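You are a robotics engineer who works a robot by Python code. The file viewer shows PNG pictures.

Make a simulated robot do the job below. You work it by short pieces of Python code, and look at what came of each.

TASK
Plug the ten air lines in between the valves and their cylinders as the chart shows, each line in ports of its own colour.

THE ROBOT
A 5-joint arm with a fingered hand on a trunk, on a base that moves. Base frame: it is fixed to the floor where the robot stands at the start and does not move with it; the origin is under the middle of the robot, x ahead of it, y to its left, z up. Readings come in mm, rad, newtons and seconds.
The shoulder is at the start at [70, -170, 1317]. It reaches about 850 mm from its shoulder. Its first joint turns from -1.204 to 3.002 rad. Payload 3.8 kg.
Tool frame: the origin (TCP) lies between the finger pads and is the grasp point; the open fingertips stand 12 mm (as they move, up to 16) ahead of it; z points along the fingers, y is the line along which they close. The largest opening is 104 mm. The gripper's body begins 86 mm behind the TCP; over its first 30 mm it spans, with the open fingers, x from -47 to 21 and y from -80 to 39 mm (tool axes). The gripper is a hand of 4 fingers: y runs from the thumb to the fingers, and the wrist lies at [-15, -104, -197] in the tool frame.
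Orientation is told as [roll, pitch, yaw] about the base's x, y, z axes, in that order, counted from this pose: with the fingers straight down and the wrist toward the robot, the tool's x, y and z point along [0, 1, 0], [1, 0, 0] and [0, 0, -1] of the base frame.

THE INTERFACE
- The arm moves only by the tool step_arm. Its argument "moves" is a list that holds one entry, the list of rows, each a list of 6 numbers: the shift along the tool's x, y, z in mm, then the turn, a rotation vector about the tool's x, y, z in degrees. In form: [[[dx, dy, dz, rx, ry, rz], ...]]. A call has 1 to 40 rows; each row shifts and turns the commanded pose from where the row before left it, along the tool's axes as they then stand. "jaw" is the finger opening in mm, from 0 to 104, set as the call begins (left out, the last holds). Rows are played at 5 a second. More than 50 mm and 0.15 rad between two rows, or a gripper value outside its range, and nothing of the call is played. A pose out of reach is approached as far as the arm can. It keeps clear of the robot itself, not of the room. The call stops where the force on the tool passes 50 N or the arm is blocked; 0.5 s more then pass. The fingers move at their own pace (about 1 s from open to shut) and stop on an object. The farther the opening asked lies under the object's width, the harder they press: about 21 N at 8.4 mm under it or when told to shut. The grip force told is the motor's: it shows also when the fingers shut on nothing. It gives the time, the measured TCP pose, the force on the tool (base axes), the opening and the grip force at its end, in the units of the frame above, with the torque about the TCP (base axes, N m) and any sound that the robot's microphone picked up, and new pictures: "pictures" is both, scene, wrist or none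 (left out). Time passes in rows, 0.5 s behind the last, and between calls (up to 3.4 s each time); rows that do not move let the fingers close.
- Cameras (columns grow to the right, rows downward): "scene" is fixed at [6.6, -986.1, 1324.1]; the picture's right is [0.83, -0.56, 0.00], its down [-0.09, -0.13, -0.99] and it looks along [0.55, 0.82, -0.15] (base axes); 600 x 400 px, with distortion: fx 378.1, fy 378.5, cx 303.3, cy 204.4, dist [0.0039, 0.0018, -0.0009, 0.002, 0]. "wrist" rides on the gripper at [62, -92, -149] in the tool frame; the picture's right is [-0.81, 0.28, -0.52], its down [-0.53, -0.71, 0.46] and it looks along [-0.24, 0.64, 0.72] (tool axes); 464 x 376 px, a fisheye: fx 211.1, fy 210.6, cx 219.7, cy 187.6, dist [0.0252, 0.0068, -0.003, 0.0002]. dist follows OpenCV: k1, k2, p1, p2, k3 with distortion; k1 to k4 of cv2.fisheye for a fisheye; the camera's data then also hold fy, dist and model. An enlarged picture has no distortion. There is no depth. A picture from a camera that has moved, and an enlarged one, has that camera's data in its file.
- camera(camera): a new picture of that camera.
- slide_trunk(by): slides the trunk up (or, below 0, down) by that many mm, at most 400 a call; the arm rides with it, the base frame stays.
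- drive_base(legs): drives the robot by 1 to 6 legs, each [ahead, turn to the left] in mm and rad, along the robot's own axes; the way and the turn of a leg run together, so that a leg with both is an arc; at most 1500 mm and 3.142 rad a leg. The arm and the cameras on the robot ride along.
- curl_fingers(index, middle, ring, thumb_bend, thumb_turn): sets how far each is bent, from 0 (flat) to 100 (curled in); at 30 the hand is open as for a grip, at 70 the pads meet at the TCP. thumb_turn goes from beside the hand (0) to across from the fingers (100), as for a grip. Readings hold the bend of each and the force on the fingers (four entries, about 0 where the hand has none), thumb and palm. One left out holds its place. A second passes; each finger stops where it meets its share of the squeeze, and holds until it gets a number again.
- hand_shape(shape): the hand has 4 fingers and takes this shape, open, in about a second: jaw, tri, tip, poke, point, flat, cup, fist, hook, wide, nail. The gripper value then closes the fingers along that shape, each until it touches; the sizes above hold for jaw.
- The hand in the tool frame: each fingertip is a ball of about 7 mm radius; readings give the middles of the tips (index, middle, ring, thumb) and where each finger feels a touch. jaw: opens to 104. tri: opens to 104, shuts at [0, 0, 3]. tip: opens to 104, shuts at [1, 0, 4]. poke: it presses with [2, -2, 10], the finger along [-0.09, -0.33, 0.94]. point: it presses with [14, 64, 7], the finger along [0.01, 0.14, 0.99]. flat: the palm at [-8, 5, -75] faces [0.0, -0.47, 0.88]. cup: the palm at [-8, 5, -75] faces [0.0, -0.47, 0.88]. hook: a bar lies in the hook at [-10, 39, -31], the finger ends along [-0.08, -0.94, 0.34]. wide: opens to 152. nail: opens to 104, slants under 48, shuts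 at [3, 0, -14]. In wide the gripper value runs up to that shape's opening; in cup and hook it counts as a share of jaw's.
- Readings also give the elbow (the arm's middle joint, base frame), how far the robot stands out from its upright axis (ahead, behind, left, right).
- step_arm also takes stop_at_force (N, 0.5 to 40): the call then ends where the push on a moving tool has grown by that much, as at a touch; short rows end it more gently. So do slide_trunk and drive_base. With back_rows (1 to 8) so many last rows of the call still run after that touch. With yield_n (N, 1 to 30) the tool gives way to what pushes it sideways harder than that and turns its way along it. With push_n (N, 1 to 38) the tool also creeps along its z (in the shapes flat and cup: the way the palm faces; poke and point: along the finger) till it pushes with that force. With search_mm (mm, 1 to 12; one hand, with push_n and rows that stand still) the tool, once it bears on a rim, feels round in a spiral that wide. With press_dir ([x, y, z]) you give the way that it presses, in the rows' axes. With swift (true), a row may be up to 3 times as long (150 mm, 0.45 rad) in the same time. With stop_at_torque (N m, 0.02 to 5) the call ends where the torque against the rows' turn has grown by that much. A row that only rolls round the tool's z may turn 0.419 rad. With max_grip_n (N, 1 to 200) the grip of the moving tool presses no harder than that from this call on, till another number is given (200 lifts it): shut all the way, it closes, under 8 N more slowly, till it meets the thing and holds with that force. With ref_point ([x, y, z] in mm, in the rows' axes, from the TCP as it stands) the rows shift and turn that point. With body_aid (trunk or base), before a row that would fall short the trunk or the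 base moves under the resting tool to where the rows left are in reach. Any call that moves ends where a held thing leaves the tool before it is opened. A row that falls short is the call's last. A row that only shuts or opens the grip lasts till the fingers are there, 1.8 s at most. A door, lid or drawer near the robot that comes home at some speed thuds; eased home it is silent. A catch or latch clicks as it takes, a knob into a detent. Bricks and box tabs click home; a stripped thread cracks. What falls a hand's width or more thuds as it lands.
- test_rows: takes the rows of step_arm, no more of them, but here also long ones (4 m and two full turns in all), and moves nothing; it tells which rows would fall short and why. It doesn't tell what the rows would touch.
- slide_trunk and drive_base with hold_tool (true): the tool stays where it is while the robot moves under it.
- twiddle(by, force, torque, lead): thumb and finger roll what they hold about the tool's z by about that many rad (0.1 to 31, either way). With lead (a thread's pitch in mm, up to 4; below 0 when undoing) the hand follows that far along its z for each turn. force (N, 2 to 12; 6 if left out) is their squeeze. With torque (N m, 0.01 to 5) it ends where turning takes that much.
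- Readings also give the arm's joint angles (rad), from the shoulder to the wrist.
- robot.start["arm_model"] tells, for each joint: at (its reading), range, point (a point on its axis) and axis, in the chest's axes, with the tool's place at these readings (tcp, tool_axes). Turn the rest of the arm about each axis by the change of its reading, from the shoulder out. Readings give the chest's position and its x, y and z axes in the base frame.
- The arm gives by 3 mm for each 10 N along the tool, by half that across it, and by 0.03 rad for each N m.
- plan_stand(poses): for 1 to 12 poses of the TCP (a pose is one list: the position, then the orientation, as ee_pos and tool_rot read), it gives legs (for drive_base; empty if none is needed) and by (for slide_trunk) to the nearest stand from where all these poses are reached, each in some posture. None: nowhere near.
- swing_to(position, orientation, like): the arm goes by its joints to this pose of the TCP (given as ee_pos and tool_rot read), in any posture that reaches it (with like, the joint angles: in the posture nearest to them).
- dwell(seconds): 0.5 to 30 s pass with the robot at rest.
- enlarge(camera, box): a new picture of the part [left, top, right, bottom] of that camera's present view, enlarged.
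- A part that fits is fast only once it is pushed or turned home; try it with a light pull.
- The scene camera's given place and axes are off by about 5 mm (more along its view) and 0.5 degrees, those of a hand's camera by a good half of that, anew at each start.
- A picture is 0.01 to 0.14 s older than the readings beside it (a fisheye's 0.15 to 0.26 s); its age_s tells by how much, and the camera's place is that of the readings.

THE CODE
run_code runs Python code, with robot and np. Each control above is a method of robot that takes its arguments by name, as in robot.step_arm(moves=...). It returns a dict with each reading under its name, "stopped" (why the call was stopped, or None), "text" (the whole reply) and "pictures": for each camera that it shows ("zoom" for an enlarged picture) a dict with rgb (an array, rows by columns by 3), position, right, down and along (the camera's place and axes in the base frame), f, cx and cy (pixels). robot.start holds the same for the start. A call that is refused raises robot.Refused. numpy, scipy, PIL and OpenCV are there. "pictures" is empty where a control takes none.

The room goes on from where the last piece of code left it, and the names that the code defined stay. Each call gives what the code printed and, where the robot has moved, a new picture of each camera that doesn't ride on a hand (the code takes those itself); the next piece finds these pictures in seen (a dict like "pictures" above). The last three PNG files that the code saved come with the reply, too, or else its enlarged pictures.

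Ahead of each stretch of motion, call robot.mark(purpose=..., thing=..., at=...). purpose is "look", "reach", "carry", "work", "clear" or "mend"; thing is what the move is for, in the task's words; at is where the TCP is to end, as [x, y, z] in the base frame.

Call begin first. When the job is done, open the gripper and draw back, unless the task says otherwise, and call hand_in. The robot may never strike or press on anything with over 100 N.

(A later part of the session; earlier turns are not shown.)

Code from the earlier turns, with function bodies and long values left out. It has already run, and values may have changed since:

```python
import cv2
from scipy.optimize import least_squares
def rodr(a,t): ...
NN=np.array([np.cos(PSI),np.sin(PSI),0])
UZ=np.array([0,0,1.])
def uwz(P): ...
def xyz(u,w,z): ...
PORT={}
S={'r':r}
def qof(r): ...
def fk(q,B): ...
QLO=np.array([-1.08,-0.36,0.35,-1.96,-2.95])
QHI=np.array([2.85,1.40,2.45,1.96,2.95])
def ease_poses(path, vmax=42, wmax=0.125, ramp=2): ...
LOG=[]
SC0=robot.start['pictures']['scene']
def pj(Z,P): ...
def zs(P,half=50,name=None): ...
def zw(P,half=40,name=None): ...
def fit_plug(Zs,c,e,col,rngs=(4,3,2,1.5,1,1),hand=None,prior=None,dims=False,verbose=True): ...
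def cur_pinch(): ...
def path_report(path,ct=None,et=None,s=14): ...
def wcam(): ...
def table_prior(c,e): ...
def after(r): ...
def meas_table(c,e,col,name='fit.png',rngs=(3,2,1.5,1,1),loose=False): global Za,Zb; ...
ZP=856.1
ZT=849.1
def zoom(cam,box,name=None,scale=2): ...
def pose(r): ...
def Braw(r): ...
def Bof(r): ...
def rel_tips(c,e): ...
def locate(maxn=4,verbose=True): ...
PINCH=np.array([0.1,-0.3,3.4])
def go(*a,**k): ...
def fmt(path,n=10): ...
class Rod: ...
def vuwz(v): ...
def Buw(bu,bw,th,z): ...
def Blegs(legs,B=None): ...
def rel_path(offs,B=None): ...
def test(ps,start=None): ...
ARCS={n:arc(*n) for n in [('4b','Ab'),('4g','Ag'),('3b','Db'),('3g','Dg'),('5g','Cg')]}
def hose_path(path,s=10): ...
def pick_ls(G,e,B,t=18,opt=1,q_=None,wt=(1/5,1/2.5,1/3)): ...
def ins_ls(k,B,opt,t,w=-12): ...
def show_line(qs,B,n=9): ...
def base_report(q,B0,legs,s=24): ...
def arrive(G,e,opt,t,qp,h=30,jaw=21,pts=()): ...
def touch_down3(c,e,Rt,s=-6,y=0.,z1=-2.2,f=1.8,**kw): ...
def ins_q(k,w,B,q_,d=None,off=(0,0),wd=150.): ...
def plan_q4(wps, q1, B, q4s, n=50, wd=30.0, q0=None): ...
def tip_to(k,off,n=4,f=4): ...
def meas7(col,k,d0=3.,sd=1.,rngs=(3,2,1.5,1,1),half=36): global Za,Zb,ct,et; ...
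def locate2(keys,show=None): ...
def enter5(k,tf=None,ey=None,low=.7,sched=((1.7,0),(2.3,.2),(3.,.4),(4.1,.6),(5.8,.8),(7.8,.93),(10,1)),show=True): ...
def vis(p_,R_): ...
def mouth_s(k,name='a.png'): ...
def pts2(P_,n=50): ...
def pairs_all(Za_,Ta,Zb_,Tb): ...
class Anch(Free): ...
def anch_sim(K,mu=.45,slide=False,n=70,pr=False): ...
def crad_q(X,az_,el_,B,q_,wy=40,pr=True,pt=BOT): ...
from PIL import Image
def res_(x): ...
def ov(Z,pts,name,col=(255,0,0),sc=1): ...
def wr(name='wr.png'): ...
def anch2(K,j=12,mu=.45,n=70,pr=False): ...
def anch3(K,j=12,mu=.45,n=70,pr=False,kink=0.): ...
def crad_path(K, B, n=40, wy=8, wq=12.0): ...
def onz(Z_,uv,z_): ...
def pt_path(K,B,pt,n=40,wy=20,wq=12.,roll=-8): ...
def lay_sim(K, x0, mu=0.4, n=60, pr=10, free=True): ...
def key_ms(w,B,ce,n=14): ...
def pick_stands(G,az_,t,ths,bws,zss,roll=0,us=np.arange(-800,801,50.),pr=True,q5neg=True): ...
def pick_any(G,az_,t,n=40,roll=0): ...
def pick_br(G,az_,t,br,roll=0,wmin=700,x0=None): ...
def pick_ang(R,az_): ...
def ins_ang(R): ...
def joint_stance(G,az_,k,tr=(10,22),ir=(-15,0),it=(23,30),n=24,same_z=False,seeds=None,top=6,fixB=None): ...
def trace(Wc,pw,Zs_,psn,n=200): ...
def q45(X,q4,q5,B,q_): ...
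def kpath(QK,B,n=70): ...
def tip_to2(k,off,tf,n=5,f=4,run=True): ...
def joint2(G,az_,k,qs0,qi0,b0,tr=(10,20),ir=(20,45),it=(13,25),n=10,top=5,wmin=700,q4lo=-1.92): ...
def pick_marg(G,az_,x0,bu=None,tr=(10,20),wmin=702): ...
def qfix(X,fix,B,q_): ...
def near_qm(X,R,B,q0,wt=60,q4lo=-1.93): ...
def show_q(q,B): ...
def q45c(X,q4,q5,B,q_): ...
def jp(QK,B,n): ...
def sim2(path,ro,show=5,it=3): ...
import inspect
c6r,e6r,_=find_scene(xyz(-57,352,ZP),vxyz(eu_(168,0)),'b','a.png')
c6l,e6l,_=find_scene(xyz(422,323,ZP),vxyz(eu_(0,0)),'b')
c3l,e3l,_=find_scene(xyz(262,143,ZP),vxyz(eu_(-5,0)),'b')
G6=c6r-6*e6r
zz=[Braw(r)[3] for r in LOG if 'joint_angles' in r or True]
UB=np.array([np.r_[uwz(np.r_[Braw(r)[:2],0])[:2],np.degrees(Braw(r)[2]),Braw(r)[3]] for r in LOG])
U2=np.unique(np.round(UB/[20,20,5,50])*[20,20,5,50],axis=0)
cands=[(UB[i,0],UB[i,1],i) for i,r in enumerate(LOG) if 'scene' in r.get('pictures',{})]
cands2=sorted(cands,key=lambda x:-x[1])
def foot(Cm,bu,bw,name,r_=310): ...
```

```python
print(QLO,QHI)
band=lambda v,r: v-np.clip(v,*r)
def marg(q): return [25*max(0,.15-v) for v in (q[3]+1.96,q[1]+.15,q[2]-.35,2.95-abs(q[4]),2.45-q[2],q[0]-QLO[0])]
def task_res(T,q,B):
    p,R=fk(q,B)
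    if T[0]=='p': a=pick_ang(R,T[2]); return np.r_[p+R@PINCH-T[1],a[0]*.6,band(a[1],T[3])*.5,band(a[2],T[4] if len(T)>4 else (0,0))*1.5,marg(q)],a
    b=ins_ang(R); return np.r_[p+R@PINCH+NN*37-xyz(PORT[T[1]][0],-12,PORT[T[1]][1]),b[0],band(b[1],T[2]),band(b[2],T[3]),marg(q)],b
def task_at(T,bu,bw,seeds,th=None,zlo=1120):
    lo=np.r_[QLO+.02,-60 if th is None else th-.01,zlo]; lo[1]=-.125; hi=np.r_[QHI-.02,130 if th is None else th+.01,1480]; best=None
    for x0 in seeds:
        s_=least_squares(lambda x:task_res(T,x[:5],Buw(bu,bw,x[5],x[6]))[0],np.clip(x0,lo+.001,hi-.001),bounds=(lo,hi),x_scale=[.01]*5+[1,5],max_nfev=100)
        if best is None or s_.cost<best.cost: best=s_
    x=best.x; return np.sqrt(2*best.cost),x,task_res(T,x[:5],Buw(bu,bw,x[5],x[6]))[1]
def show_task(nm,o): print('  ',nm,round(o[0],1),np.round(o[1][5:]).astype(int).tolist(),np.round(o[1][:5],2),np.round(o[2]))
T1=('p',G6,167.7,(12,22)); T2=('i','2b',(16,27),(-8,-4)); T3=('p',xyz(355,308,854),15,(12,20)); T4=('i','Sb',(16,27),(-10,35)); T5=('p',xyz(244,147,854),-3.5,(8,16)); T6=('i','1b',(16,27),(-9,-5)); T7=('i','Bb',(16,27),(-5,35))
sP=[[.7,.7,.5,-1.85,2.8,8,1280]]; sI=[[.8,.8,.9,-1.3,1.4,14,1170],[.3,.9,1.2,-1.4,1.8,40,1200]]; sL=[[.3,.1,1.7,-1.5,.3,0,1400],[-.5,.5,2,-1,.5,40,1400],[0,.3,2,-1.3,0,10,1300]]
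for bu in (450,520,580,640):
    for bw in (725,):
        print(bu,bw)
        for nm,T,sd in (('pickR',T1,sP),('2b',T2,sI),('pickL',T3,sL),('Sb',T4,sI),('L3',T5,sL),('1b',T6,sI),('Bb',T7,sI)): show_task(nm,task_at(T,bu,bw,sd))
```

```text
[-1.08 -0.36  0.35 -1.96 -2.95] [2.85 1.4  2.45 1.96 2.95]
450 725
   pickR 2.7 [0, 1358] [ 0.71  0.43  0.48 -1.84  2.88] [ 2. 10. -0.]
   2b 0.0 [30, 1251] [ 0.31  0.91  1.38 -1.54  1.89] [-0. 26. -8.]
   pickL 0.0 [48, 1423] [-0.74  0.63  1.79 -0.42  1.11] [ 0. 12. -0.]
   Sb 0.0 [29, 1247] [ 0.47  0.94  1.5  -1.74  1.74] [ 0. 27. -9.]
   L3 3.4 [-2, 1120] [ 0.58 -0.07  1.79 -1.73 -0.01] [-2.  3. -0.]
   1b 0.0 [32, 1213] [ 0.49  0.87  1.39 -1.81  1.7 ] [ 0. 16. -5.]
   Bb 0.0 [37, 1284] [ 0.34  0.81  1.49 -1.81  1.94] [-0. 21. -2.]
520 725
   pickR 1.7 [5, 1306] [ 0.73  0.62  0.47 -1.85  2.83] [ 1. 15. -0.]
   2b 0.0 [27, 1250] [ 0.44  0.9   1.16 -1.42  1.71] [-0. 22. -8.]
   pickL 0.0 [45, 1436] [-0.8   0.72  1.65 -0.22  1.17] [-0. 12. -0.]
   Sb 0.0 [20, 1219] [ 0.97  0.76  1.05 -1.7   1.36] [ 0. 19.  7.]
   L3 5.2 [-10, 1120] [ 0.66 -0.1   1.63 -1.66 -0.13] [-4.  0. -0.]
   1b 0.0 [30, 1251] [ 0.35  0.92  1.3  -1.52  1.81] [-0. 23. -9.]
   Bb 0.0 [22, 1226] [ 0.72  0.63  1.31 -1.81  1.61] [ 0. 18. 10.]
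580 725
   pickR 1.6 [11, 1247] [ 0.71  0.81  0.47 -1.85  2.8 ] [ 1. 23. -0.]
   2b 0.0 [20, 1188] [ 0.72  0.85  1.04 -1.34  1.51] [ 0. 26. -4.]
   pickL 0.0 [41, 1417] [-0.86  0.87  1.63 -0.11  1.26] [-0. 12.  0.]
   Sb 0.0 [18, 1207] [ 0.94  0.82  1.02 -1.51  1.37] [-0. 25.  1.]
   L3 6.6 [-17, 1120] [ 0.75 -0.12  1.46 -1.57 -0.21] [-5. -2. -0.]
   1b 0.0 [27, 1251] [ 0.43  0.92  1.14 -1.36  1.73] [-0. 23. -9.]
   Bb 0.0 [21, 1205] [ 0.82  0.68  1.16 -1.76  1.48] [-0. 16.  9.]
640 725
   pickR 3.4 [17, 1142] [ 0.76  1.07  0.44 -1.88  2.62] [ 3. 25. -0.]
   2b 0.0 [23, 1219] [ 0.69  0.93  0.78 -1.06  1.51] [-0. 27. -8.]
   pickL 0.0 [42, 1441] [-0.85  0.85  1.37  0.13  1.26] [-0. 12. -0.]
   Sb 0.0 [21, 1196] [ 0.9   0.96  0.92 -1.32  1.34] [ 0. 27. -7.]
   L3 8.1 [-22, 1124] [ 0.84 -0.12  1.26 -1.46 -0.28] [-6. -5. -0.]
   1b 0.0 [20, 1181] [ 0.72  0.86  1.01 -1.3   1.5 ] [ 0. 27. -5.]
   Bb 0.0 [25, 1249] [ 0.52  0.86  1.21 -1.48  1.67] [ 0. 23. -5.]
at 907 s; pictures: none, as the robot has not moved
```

```python
x=ARCS[('5g','Cg')].copy(); x[:,0]+=272; x[:,2]+=np.clip((x[:,1]-80)/130,0,1)*18; x[:,1]+=np.clip((x[:,1]-80)/130,0,1)*8; ARCS[('1g','Bg')]=x
print(np.min([r['stands out'] for r in LOG],0))
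for px in ((176,224),(220,231),(198,180),(231,184),(190,266),(128,235),(130,228)): print(px,np.round(uwz(onz(SC0,px,ZT))) if True else '')
def task_z(T,bu,bw,z,x0):
    lo=np.r_[QLO+.02,-60]; lo[1]=-.125; hi=np.r_[QHI-.02,130]
    s_=least_squares(lambda x:task_res(T,x[:5],Buw(bu,bw,x[5],z))[0],np.clip(x0[:6],lo+.001,hi-.001),bounds=(lo,hi),x_scale=[.01]*5+[1],max_nfev=100); x=np.r_[s_.x,z]; return np.sqrt(2*s_.cost),x,task_res(T,x[:5],Buw(bu,bw,x[5],z))[1]
for bu,bw in ((540,738),(570,735)):
    o=task_at(T1,bu,bw,sP); show_task('pickR',o)
    for z in (o[1][6],o[1][6]-30): show_task('pickR',task_z(T1,bu,bw,z,sP[0])); show_task('2b',task_z(T2,bu,bw,z,sI[0]))
```

```text
[272. 272. 309. 309.]
(176, 224) [ 106. -548.  849.]
(220, 231) [  33. -187.  849.]
(198, 180) [-1541. -3038.   849.]
(231, 184) [-1522. -2248.   849.]
(190, 266) [468. 246. 849.]
(128, 235) [ 422. -475.  849.]
(130, 228) [ 343. -643.  849.]
   pickR 2.0 [9, 1278] [ 0.73  0.71  0.47 -1.86  2.83] [ 2. 19. -0.]
   pickR 2.0 [9, 1278] [ 0.73  0.71  0.47 -1.86  2.83] [ 2. 19. -0.]
   2b 0.0 [27, 1278] [ 0.56  0.86  0.92 -1.26  1.65] [ 0. 22. -4.]
   pickR 3.5 [6, 1248] [ 0.83  0.7   0.45 -1.94  2.76] [ 0. 13. -0.]
   2b 0.0 [25, 1248] [ 0.59  0.86  1.01 -1.31  1.63] [-0. 24. -4.]
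   pickR 1.8 [12, 1250] [ 0.72  0.8   0.47 -1.86  2.81] [ 2. 23. -0.]
   pickR 1.8 [12, 1250] [ 0.72  0.8   0.47 -1.86  2.81] [ 2. 23. -0.]
   2b 0.0 [23, 1250] [ 0.61  0.85  0.94 -1.2   1.62] [ 0. 27. -4.]
   pickR 3.4 [10, 1220] [ 0.81  0.81  0.46 -1.94  2.74] [ 0. 17. -0.]
   2b 0.0 [22, 1220] [ 0.66  0.85  0.99 -1.27  1.58] [-0. 27. -4.]
at 907 s; pictures: none, as the robot has not moved
```

```python
sel=[]
for i,r in enumerate(LOG):
    Wc=r.get('W') or r.get('pictures',{}).get('wrist')
    if Wc is None: continue
    b=Braw(r); P=np.r_[b[:2]+230*np.array([np.cos(b[2]),np.sin(b[2])]),150]; d=P-np.array(Wc['position']); d/=np.linalg.norm(d); sel.append((float(d@np.array(Wc['along'])),i))
sel.sort(reverse=True); print(sel[:12])
ims=[]
for _,i in [sel[0],sel[2],sel[4],sel[7]]:
    r=LOG[i]; Wc=r.get('W') or r['pictures']['wrist']; im=cv2.resize(Wc['rgb'],(928,752),interpolation=cv2.INTER_CUBIC).copy(); b=Braw(r); Rb=rodr(UZ,b[2])
    for sx,sy,ex,ey_ in ((272,-309,272,309),(-272,-309,272,-309),(-272,309,272,309)):
        for f in np.linspace(0,1,25):
            P=np.r_[b[:2],0]+Rb@np.array([sx+(ex-sx)*f,sy+(ey_-sy)*f,150]); uv=pj(Wc,P)
            if abs(uv[0])<2000 and abs(uv[1])<2000: cv2.circle(im,(int(2*uv[0]),int(2*uv[1])),2,(255,0,0),-1)
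    for a in np.arange(-120,121,5):
        P=np.r_[b[:2],0]+Rb@np.array([320*np.cos(np.radians(a)),320*np.sin(np.radians(a)),150]); uv=pj(Wc,P)
        if abs(uv[0])<2000 and abs(uv[1])<2000: cv2.circle(im,(int(2*uv[0]),int(2*uv[1])),2,(255,255,0),-1)
    ims.append(im)
Image.fromarray(np.vstack([np.hstack(ims[:2]),np.hstack(ims[2:])])).save('a.png')
```

```text
[(0.9984717484411805, 309), (0.985112623950101, 258), (0.9739145157752866, 310), (0.9694058973351728, 307), (0.9680571647198661, 311), (0.9657402011872008, 308), (0.9637994444191722, 257), (0.9543670707287178, 304), (0.9541554618384598, 305), (0.9385608564155169, 336), (0.9378212419078648, 337), (0.9359791643990035, 334)]
at 907 s; pictures: a.png
```

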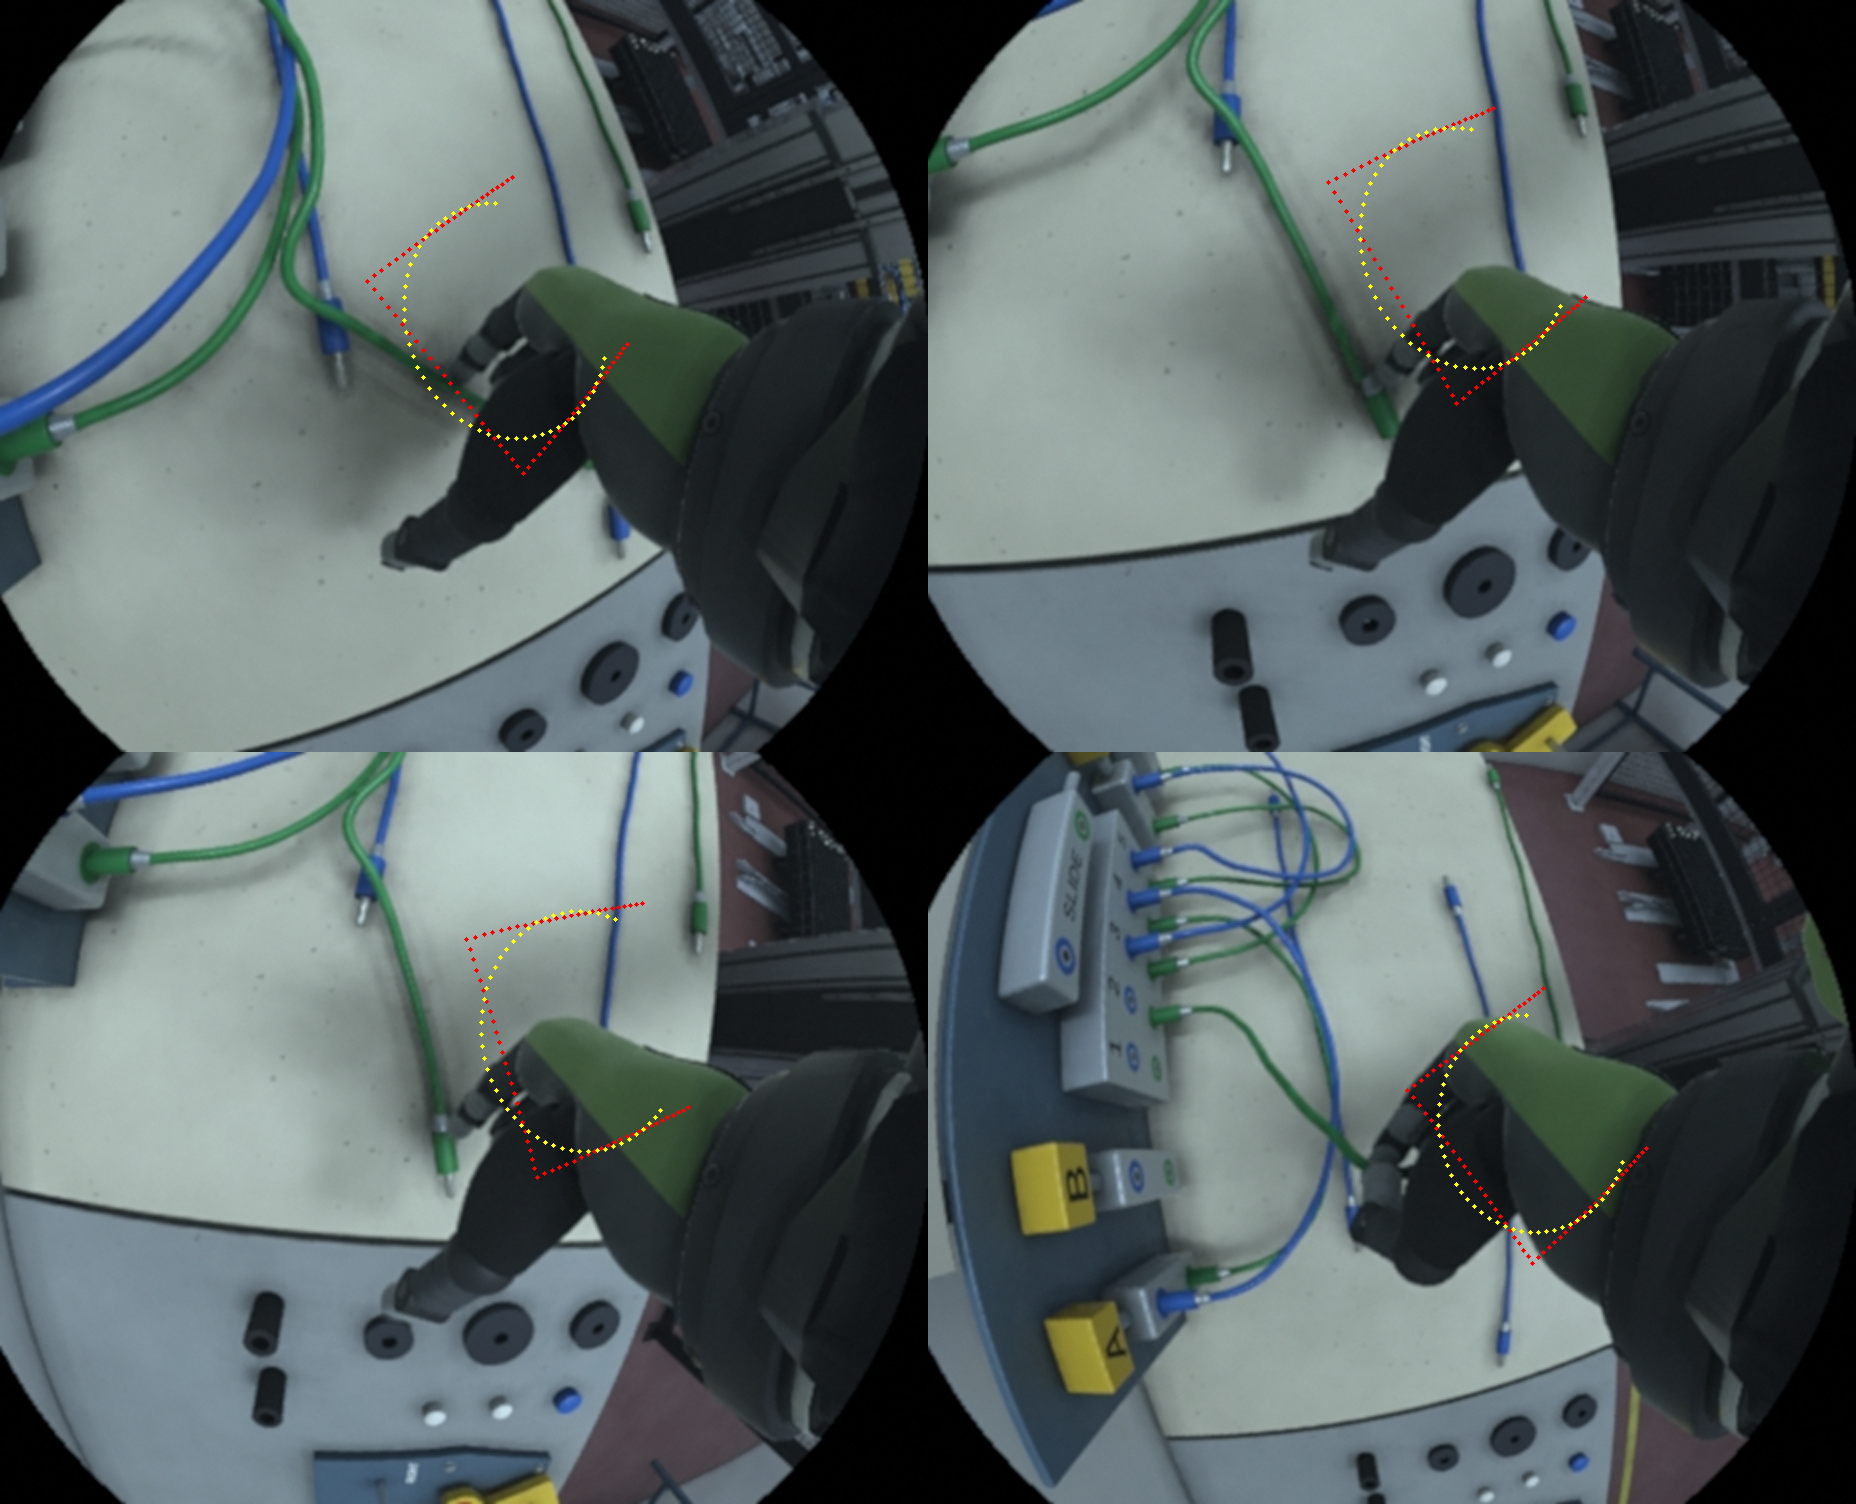

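```python
for px in ((176,224),(220,231),(189,276),(128,235),(130,228)): print(px,np.round(onz(SC0,px,ZT)))
sel=[]
for i,r in enumerate(LOG):
    Wc=r.get('W') or r.get('pictures',{}).get('wrist')
    if Wc is None or uwz(np.array(Wc['position']))[1]<420: continue
    b=Braw(r); P=np.r_[b[:2]+230*np.array([np.cos(b[2]-.6),np.sin(b[2]-.6)]),150]; d=P-np.array(Wc['position']); d/=np.linalg.norm(d); sel.append((round(float(d@np.array(Wc['along'])),2),i,np.round(uwz(np.array(Wc['position']))).tolist()))
sel.sort(reverse=True); print(sel[:14])
def base_im(i,zz_=120):
    r=LOG[i]; Wc=r.get('W') or r['pictures']['wrist']; im=cv2.resize(np.clip((Wc['rgb']/255.)**.6*255,0,255).astype(np.uint8),(928,752),interpolation=cv2.INTER_CUBIC).copy(); b=Braw(r); Rb=rodr(UZ,b[2])
    for sx,sy,ex,ey_ in ((272,-309,272,309),(-272,-309,272,-309),(-272,309,272,309)):
        for f in np.linspace(0,1,25):
            P=np.r_[b[:2],0]+Rb@np.array([sx+(ex-sx)*f,sy+(ey_-sy)*f,zz_]); uv=pj(Wc,P)
            if abs(uv[0])<2000 and abs(uv[1])<2000: cv2.circle(im,(int(2*uv[0]),int(2*uv[1])),2,(255,0,0),-1)
    for a in np.arange(-120,121,5):
        P=np.r_[b[:2],0]+Rb@np.array([320*np.cos(np.radians(a)),320*np.sin(np.radians(a)),zz_]); uv=pj(Wc,P)
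        if abs(uv[0])<2000 and abs(uv[1])<2000: cv2.circle(im,(int(2*uv[0]),int(2*uv[1])),2,(255,255,0),-1)
    return im
ims=[base_im(s_[1]) for s_ in [sel[0],sel[1],sel[3],sel[5]]]
Image.fromarray(np.vstack([np.hstack(ims[:2]),np.hstack(ims[2:])])).save('a.png')
```

```text
(176, 224) [1401.   99.  849.]
(220, 231) [1051.  -13.  849.]
(189, 276) [464. 424. 849.]
(128, 235) [1294.  405.  849.]
(130, 228) [1470.  345.  849.]
[(1.0, 258, [73.0, 644.0, 956.0]), (1.0, 256, [83.0, 582.0, 385.0]), (1.0, 253, [88.0, 563.0, 321.0]), (0.99, 257, [74.0, 643.0, 555.0]), (0.99, 255, [90.0, 566.0, 316.0]), (0.99, 254, [91.0, 566.0, 316.0]), (0.98, 251, [44.0, 550.0, 415.0]), (0.96, 252, [45.0, 551.0, 350.0]), (0.91, 336, [-108.0, 464.0, 1120.0]), (0.9, 250, [81.0, 820.0, 674.0]), (0.9, 249, [80.0, 819.0, 1073.0]), (0.9, 248, [81.0, 818.0, 1074.0]), (0.9, 247, [99.0, 489.0, 1073.0]), (0.83, 332, [-124.0, 450.0, 1147.0])]
at 907 s; pictures: a.png
```

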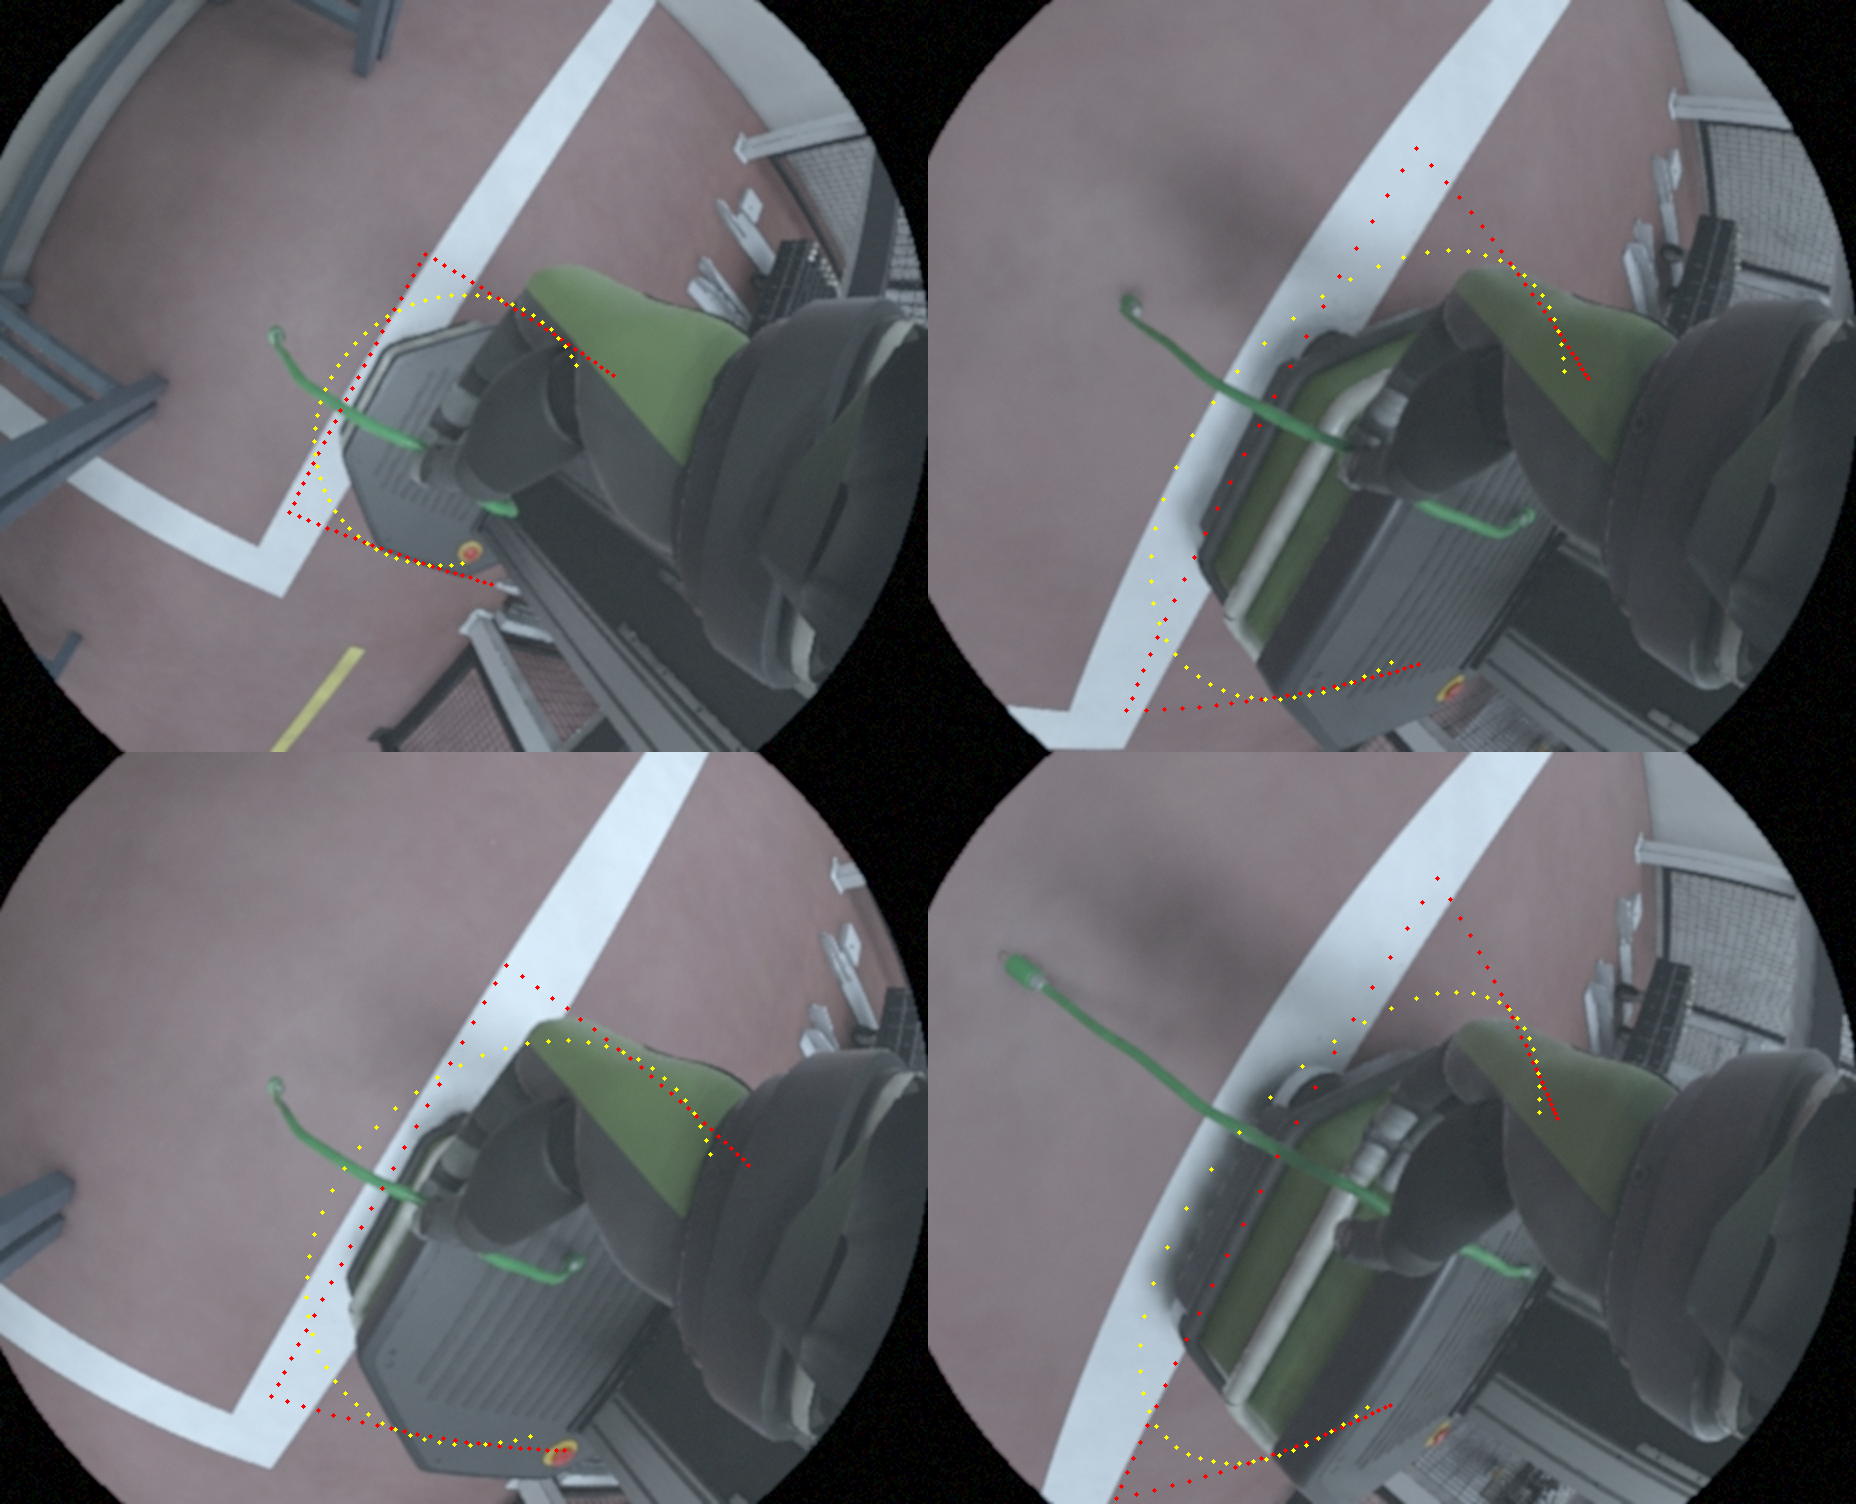

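```python
B=Bof(S['r']); print(B, uwz(np.r_[B[:2],0]))
qs=rel_path([(-4,4,10),(-13,14,34),(-24,38,80)])
qtr=qfix((130,200,1120),{3:-1.55,4:2.5},B,np.array([.3,.6,1.5,-1.55,2.5])); print(np.round(qs,2),qtr)
path=kpath(qs+[qtr],B); fmt(path); path_report(path[6:],s=10); hose_path(path,10); ps=ease_poses(path,vmax=36,ramp=3); print(len(ps),test(ps))
Bt=Buw(555,737,10,B[3])
def res(x): B_=Blegs([(x[0],x[1]),(x[2],x[3]),(0,x[4])],B); return np.r_[B_[:2]-Bt[:2],(B_[2]-Bt[2])*500,(x[0]-30)*.05,(x[3]+.45)*50]
x=least_squares(res,[50,1.1,350,-.4,-1.3]).x; legs=[(float(x[0]),float(x[1])),(float(x[2]),float(x[3])),(0.,float(x[4]))]; print(legs); base_report(qtr,B,legs,s=10)
```

```text
[ 121.93    6.9     0.73 1435.4 ] [154.16 733.98   0.  ]
[[ 0.6   0.32  0.75 -1.2   2.19]
 [ 0.57  0.33  0.85 -1.26  2.2 ]
 [ 0.49  0.35  1.05 -1.4   2.21]
 [ 0.4   0.38  1.35 -1.62  2.24]] [-0.27  0.67  2.4  -1.55  2.5 ]
    [[180, 14, 910], [172, 23, 931], [164, 35, 955], [157, 51, 981], [156, 54, 1007], [152, 63, 1031], [146, 78, 1054], [139, 101, 1073], [134, 129, 1091], [131, 165, 1107], [130, 200, 1120]]
min clr wall 14 table 60 plugs 9
   hand-hose {'1gBg': (0, 0, 13, 0)}
12 every row is in reach
fingertips at the last pose, as now bent (base frame): [[663.0, 32.0, 1118.0], [626.0, 10.0, 1141.0], [610.0, 4.0, 1134.0], [647.0, 47.0, 1126.0]]
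[(30.0, 1.2060365944629385), (377.66840333677067, -0.45), (0.0, -1.3141998481943433)]
   base [[154, 734, 42], [166, 725, 77], [181, 724, 111], [367, 752, 98], [555, 737, 85], [555, 737, 48], [555, 737, 10]] min w 724.0 leg dist 356.0
    [[130, 200, 1120], [449, 272, 1120], [671, 511, 1120], [798, 435, 1120], [904, 332, 1120], [584, 203, 1120], [252, 297, 1120], [252, 297, 1120]]
min clr wall 182 table 241 plugs 99
   hand-hose {}
at 907 s; pictures: scene
```

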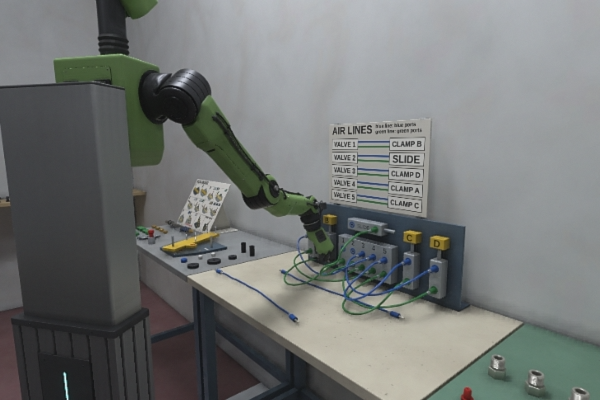

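```python
qtr=qfix((110,170,1100),{3:-1.8,4:2.5},B,np.array([.2,.6,1.8,-1.8,2.5])); print(qtr)
path=kpath(qs+[qtr],B); fmt(path); path_report(path[6:],s=10); ps=ease_poses(path,vmax=36,ramp=3); print(len(ps),test(ps)); base_report(qtr,B,legs,s=10)
robot.mark(purpose="clear",thing="green air line plug in Clamp B",at=[float(v) for v in ps[-1][0]])
r=go([pose(S['r'])]*2+ps,jaw=19); print(r['stopped']); Z=zoom('scene',[270,200,420,300],'b.png')
```

```text
[-0.08  0.58  2.24 -1.8   2.5 ]
    [[180, 14, 910], [173, 22, 929], [165, 31, 950], [160, 44, 973], [155, 54, 995], [149, 66, 1016], [141, 81, 1035], [132, 99, 1053], [123, 121, 1070], [115, 146, 1086], [110, 170, 1100]]
min clr wall 13 table 58 plugs 7
11 every row is in reach
fingertips at the last pose, as now bent (base frame): [[692.0, 14.0, 1097.0], [654.0, 3.0, 1127.0], [637.0, 0.0, 1122.0], [681.0, 32.0, 1107.0]]
   base [[154, 734, 42], [166, 725, 77], [181, 724, 111], [367, 752, 98], [555, 737, 85], [555, 737, 48], [555, 737, 10]] min w 724.0 leg dist 356.0
    [[110, 170, 1100], [449, 236, 1100], [692, 482, 1100], [811, 401, 1100], [910, 296, 1100], [567, 171, 1100], [219, 282, 1100], [219, 282, 1100]]
min clr wall 153 table 227 plugs 99
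   hand-hose {}
t 910.9 stop: None uwz [ 116.47  166.99 1086.4 ] F(u,w,z) [0.88 0.71 0.8 ] w 19.5 gf 0.0 q [-0.08  0.58  2.24 -1.8   2.5 ] zs 1437.7 {}
   err(u,w,z) [ 0.48  3.02 -2.42] deg [-0.3   0.22  0.06] 13 rows
None
at 911 s; pictures: scene, b.png
```

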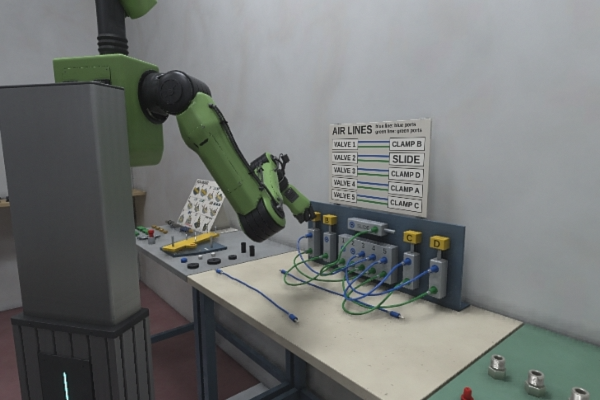

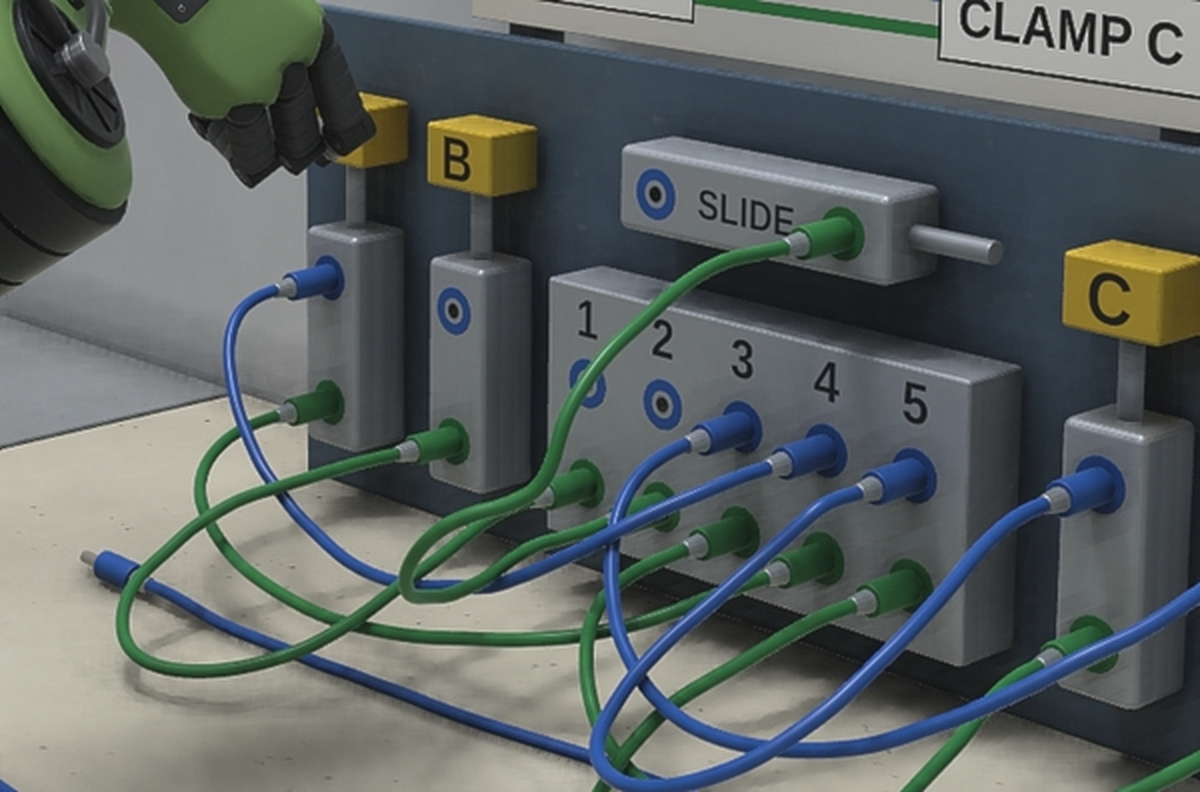

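```python
B=Bof(S['r']); Bt=Buw(555,737,10,B[3])
x=least_squares(res,[50,1.1,350,-.4,-1.3]).x; legs=[(float(x[0]),float(x[1])),(float(x[2]),float(x[3])),(0.,float(x[4]))]; print(legs, uwz(np.array(S['r']['elbow'])))
robot.mark(purpose="reach",thing="blue air line for valve 2 and SLIDE",at=[float(v) for v in G6])
r=after(robot.drive_base(legs=[list(l) for l in legs])); print(r['stopped']); locate(); B=Bof(S['r']); print(uwz(np.r_[B[:2],0]),np.degrees(B[2]),B[3], uwz(np.array(S['r']['elbow']))); wr()
```

```text
[(30.0, 1.2010403451177374), (375.88743276424907, -0.45), (0.0, -1.3092704890878404)] [ -88.53  466.11 1148.5 ]
t 919.7 stop: None uwz [ 226.75  277.62 1088.27] F(u,w,z) [-0.49  0.15 -0.7 ] w 19.5 gf 0.1 q [-0.09  0.58  2.24 -1.79  2.5 ] zs 1436.6 {}
   B [75.344, 417.123, 0.163, 1435.454]
None
   locate ['Bb', 'Sb', '1b', '2b'] corr(u,w,z) [-1.08  0.64  0.17] res 0.08 read- [2.  1.7 1.7] fk- [1.6 2.  1. ]
[565.93 736.28   0.  ] 9.35211460390735 1435.5935794581205 [ 218.26  642.46 1153.8 ]
at 920 s; pictures: scene, wr.png
```

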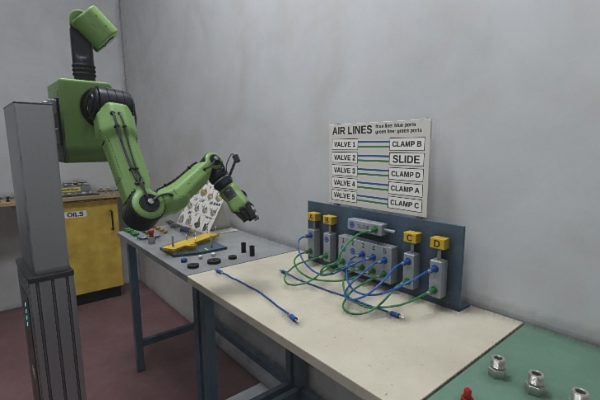

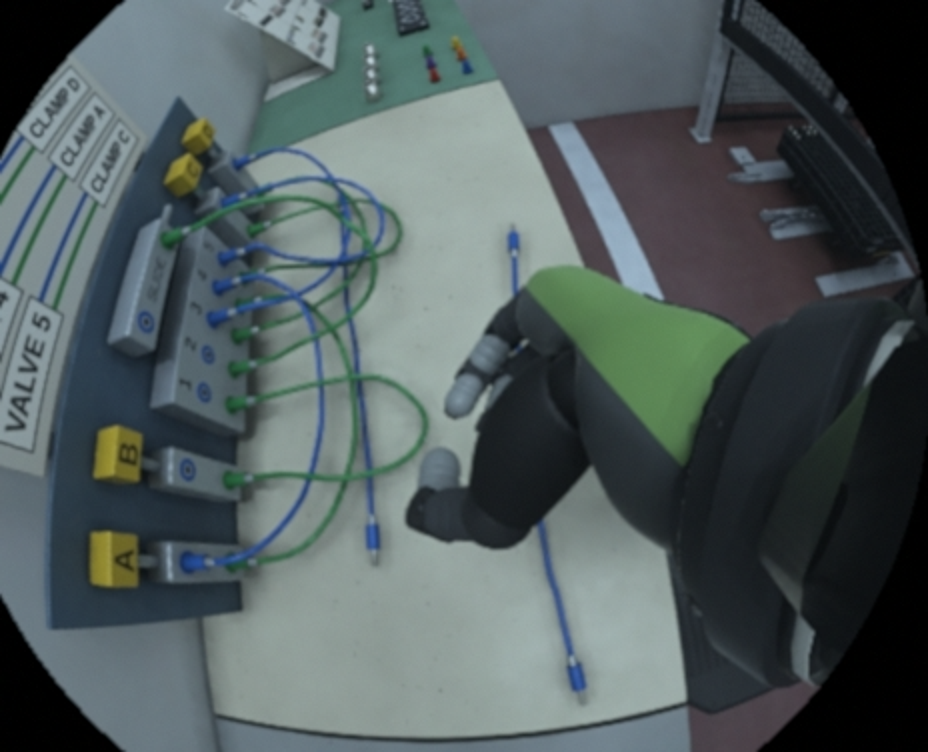

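```python
W_over=dict(wcam()); W_over['rgb']=robot.camera(camera='wrist')['pictures']['wrist']['rgb']; Z_over=zoom('scene',[270,200,420,300])
Za=zs(c6r); Zb=zw(c6r,30); c6r,e6r=fit_plug([Za,Zb],c6r,e6r,'b',prior=table_prior,rngs=(4,3,2,1.5,1,1))
Za=zs(c3l); Zb=zw(c3l,30); c3l,e3l=fit_plug([Za,Zb],c3l,e3l,'b',prior=table_prior,rngs=(6,4,3,2,1.5,1,1))
Za=zs(c6l); Zb=zw(c6l,30); c6l,e6l=fit_plug([Za,Zb],c6l,e6l,'b',prior=table_prior,rngs=(6,4,3,2,1.5,1,1))
azof=lambda e: float(np.degrees(np.arctan2(vuwz(e)[1],vuwz(e)[0])))
G6=c6r-6*e6r; G6[2]=ZP-2; T1=('p',G6,azof(e6r),(12,24)); bu,bw=uwz(np.r_[B[:2],0])[:2]; print(azof(e6r))
o=task_at(T1,bu,bw,sP,th=np.degrees(B[2])); show_task('pickR',o); o2=task_at(T1,bu,bw,sP); show_task('pickR',o2)
for z in (1240,1250,1260,1270,1280):
    B_=B.copy(); B_[3]=z; q_,a_,c_=pick_ls(G6,e6r,B_,18,1,q_=o[1][:5]); print(z,np.round(q_,2),np.round(a_,1),round(c_,2))
```

```text
fit c [ 522.07 -167.21  856.62] uwz [-62.6  355.24 856.62] e(u,w,z) [-0.979, 0.205, 0.002] n [74, 73] med 0.04 sd [0.04 0.1  0.07 0.12 0.19]
  fit c [695.56 166.73 855.93] uwz [250.41 146.33 855.93] e(u,w,z) [0.999, -0.038, 0.004] n [63, 86] med 0.06 sd [0.06 0.07 0.08 0.16 0.21]
  fit c [499.4  311.34 856.27] uwz [415.57 325.52 856.27] e(u,w,z) [0.996, 0.093, 0.0] n [70, 79] med 0.07 sd [0.04 0.09 0.06 0.13 0.18]
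168.16859872119764
   pickR 2.5 [9, 1247] [ 0.76  0.77  0.47 -1.88  2.76] [ 2. 19. -1.]
   pickR 1.6 [12, 1256] [ 0.7   0.79  0.47 -1.85  2.82] [ 1. 23. -0.]
1240 [ 0.79  0.78  0.45 -1.89  2.76] [ 0.7 18.  -0.8] 0.04
1250 [ 0.78  0.77  0.43 -1.85  2.76] [ 1.2 18.  -1.3] 0.12
1260 [ 0.78  0.76  0.4  -1.81  2.76] [ 1.9 18.  -1.8] 0.25
1270 [ 0.78  0.76  0.38 -1.77  2.76] [ 2.8 18.1 -2.3] 0.44
1280 [ 0.76  0.75  0.38 -1.74  2.76] [ 4.2 18.5 -2.6] 0.75
at 920 s; pictures: 2620_zoom.png, 2621_zoom.png, 2622_zoom.png
```

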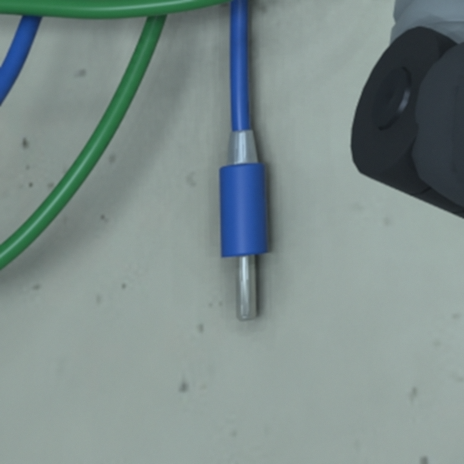

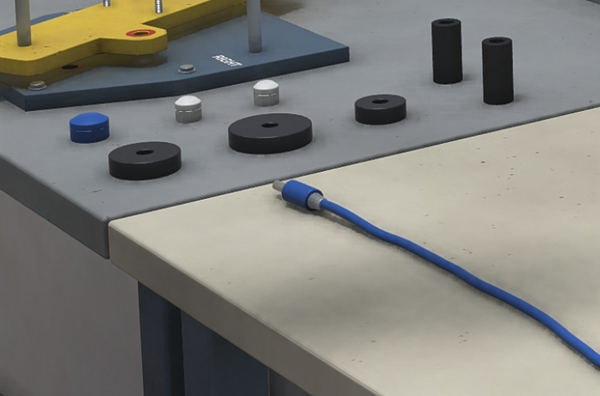

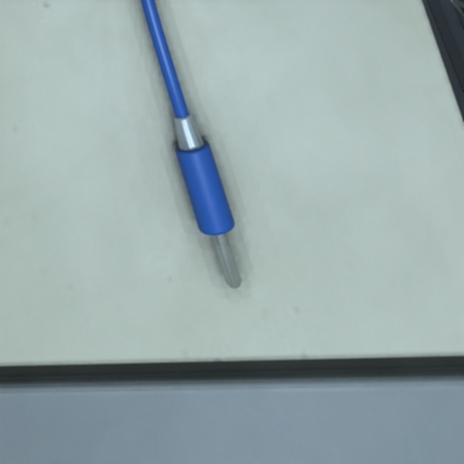

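```python
B_=B.copy(); B_[3]=1242; qp,a_,c_=pick_ls(G6,e6r,B_,18,1,q_=o[1][:5]); qh=near_qm(G6+32*UZ,fk(qp,B_)[1],B_,qp); print(qp,a_,qh,pick_ang(fk(qh,B_)[1],168.2))
path=kpath([qof(S['r']),qh],B); fmt(path); path_report(path,s=11); hose_path(path,11); ps=ease_poses(path,vmax=44,ramp=3); print(len(ps),test(ps))
pz=[fk(qh,np.r_[B[:3],z]) for z in np.linspace(B[3],1242,12)]; hose_path(pz,11); path_report(pz,s=11)
```

```text
[ 0.79  0.78  0.45 -1.88  2.76] [ 0.82 17.98 -0.86] [ 0.9   0.81  0.37 -1.93  2.84] [-7.59 17.79 -2.42]
    [[224, 287, 1100], [178, 265, 1086], [132, 250, 1077], [87, 243, 1072], [46, 243, 1071], [9, 250, 1071], [-21, 264, 1073], [-44, 283, 1075], [-57, 306, 1076], [-62, 331, 1077], [-58, 353, 1079]]
min clr wall 208 table 206 plugs 99
   hand-hose {}
16 every row is in reach
fingertips at the last pose, as now bent (base frame): [[509.0, -157.0, 1079.0], [532.0, -141.0, 1109.0], [540.0, -124.0, 1111.0], [543.0, -164.0, 1081.0]]
   hand-hose {}
min clr wall 190 table 29 plugs 99
at 920 s; pictures: scene
```

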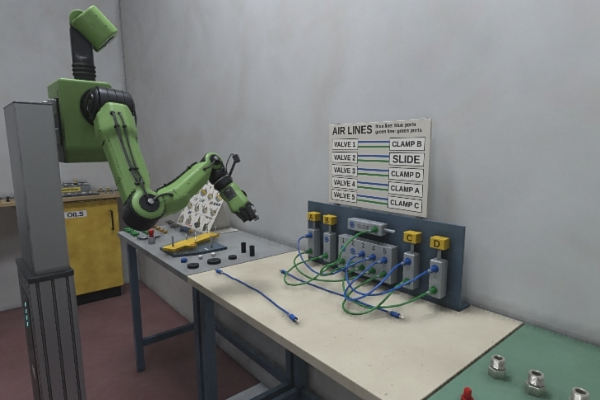

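```python
B_=B.copy(); B_[3]=1254; qp,a_,c_=pick_ls(G6,e6r,B_,18,1,q_=o[1][:5]); qh,ah,_=pick_ls(G6+28*UZ,e6r,B_,18,1,q_=qp); print(qp,a_,qh,ah)
path=kpath([qof(S['r']),qh],B); ps=ease_poses(path,vmax=44,ramp=3); print(len(ps),test(ps))
r=go(ps,jaw=21); assert r['stopped'] is None; locate(); print(Bof(S['r']), uwz(cur_pinch()))
dz=(G6[2]+28)-cur_pinch()[2]; print(dz)
r=after(robot.slide_trunk(by=float(dz))); print(r['stopped']); locate(); print(uwz(cur_pinch()))
c,e=meas_table(c6r,e6r,'b'); print(rel_tips(c,e).round(1), pick_ang(pose(S['r'])[1],azof(e)))
```

```text
[ 0.78  0.77  0.41 -1.83  2.76] [ 1.48 18.   -1.46] [ 0.81  0.79  0.45 -1.93  2.76] [-1.14 17.52 -0.55]
15 every row is in reach
fingertips at the last pose, as now bent (base frame): [[507.0, -158.0, 1065.0], [529.0, -139.0, 1094.0], [536.0, -122.0, 1096.0], [542.0, -160.0, 1066.0]]
t 923.0 stop: None uwz [ -53.37  354.06 1049.29] F(u,w,z) [1.09 0.79 0.  ] w 21.4 gf 0.1 q [ 0.81  0.79  0.46 -1.93  2.76] zs 1436.6 {}
   err(u,w,z) [ 5.07 -0.51 -0.46] deg [-0.03  0.04  0.13] 15 rows
   locate [] corr(u,w,z) [-1.93 -0.95  0.82] res None read- [ 0.7 -0.6  0.3] fk- [ 0.4 -1.2  0.5]
[  75.35  418.84    0.16 1436.08] [ -53.6   352.54 1064.02]
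-181.92223921394304
t 925.8 stop: None uwz [-53.24 355.32 867.4 ] F(u,w,z) [-0.4   0.04  0.6 ] w 21.4 gf 0.0 q [ 0.81  0.79  0.46 -1.93  2.76] zs 1257.9 {}
   B [72.551, 420.843, 0.163, 1253.532]
None
   locate [] corr(u,w,z) [-2.6  -2.22  2.39] res None read- [ 1.7 -1.2  0.4] fk- [ 0.8 -1.1  2. ]
[-54.14 352.55 883.71]
  fit c [ 521.42 -166.03  857.51] uwz [-61.35 355.76 857.51] e(u,w,z) [-0.981, 0.192, -0.011] n [62, 68] med 0.09 sd [0.05 0.09 0.06 0.15 0.18]
[[ -7.5 -16.2  26.5]
 [ -7.9  20.8  27.6]] [-1.67 17.54 -0.57]
at 926 s; pictures: scene, fit.png
```

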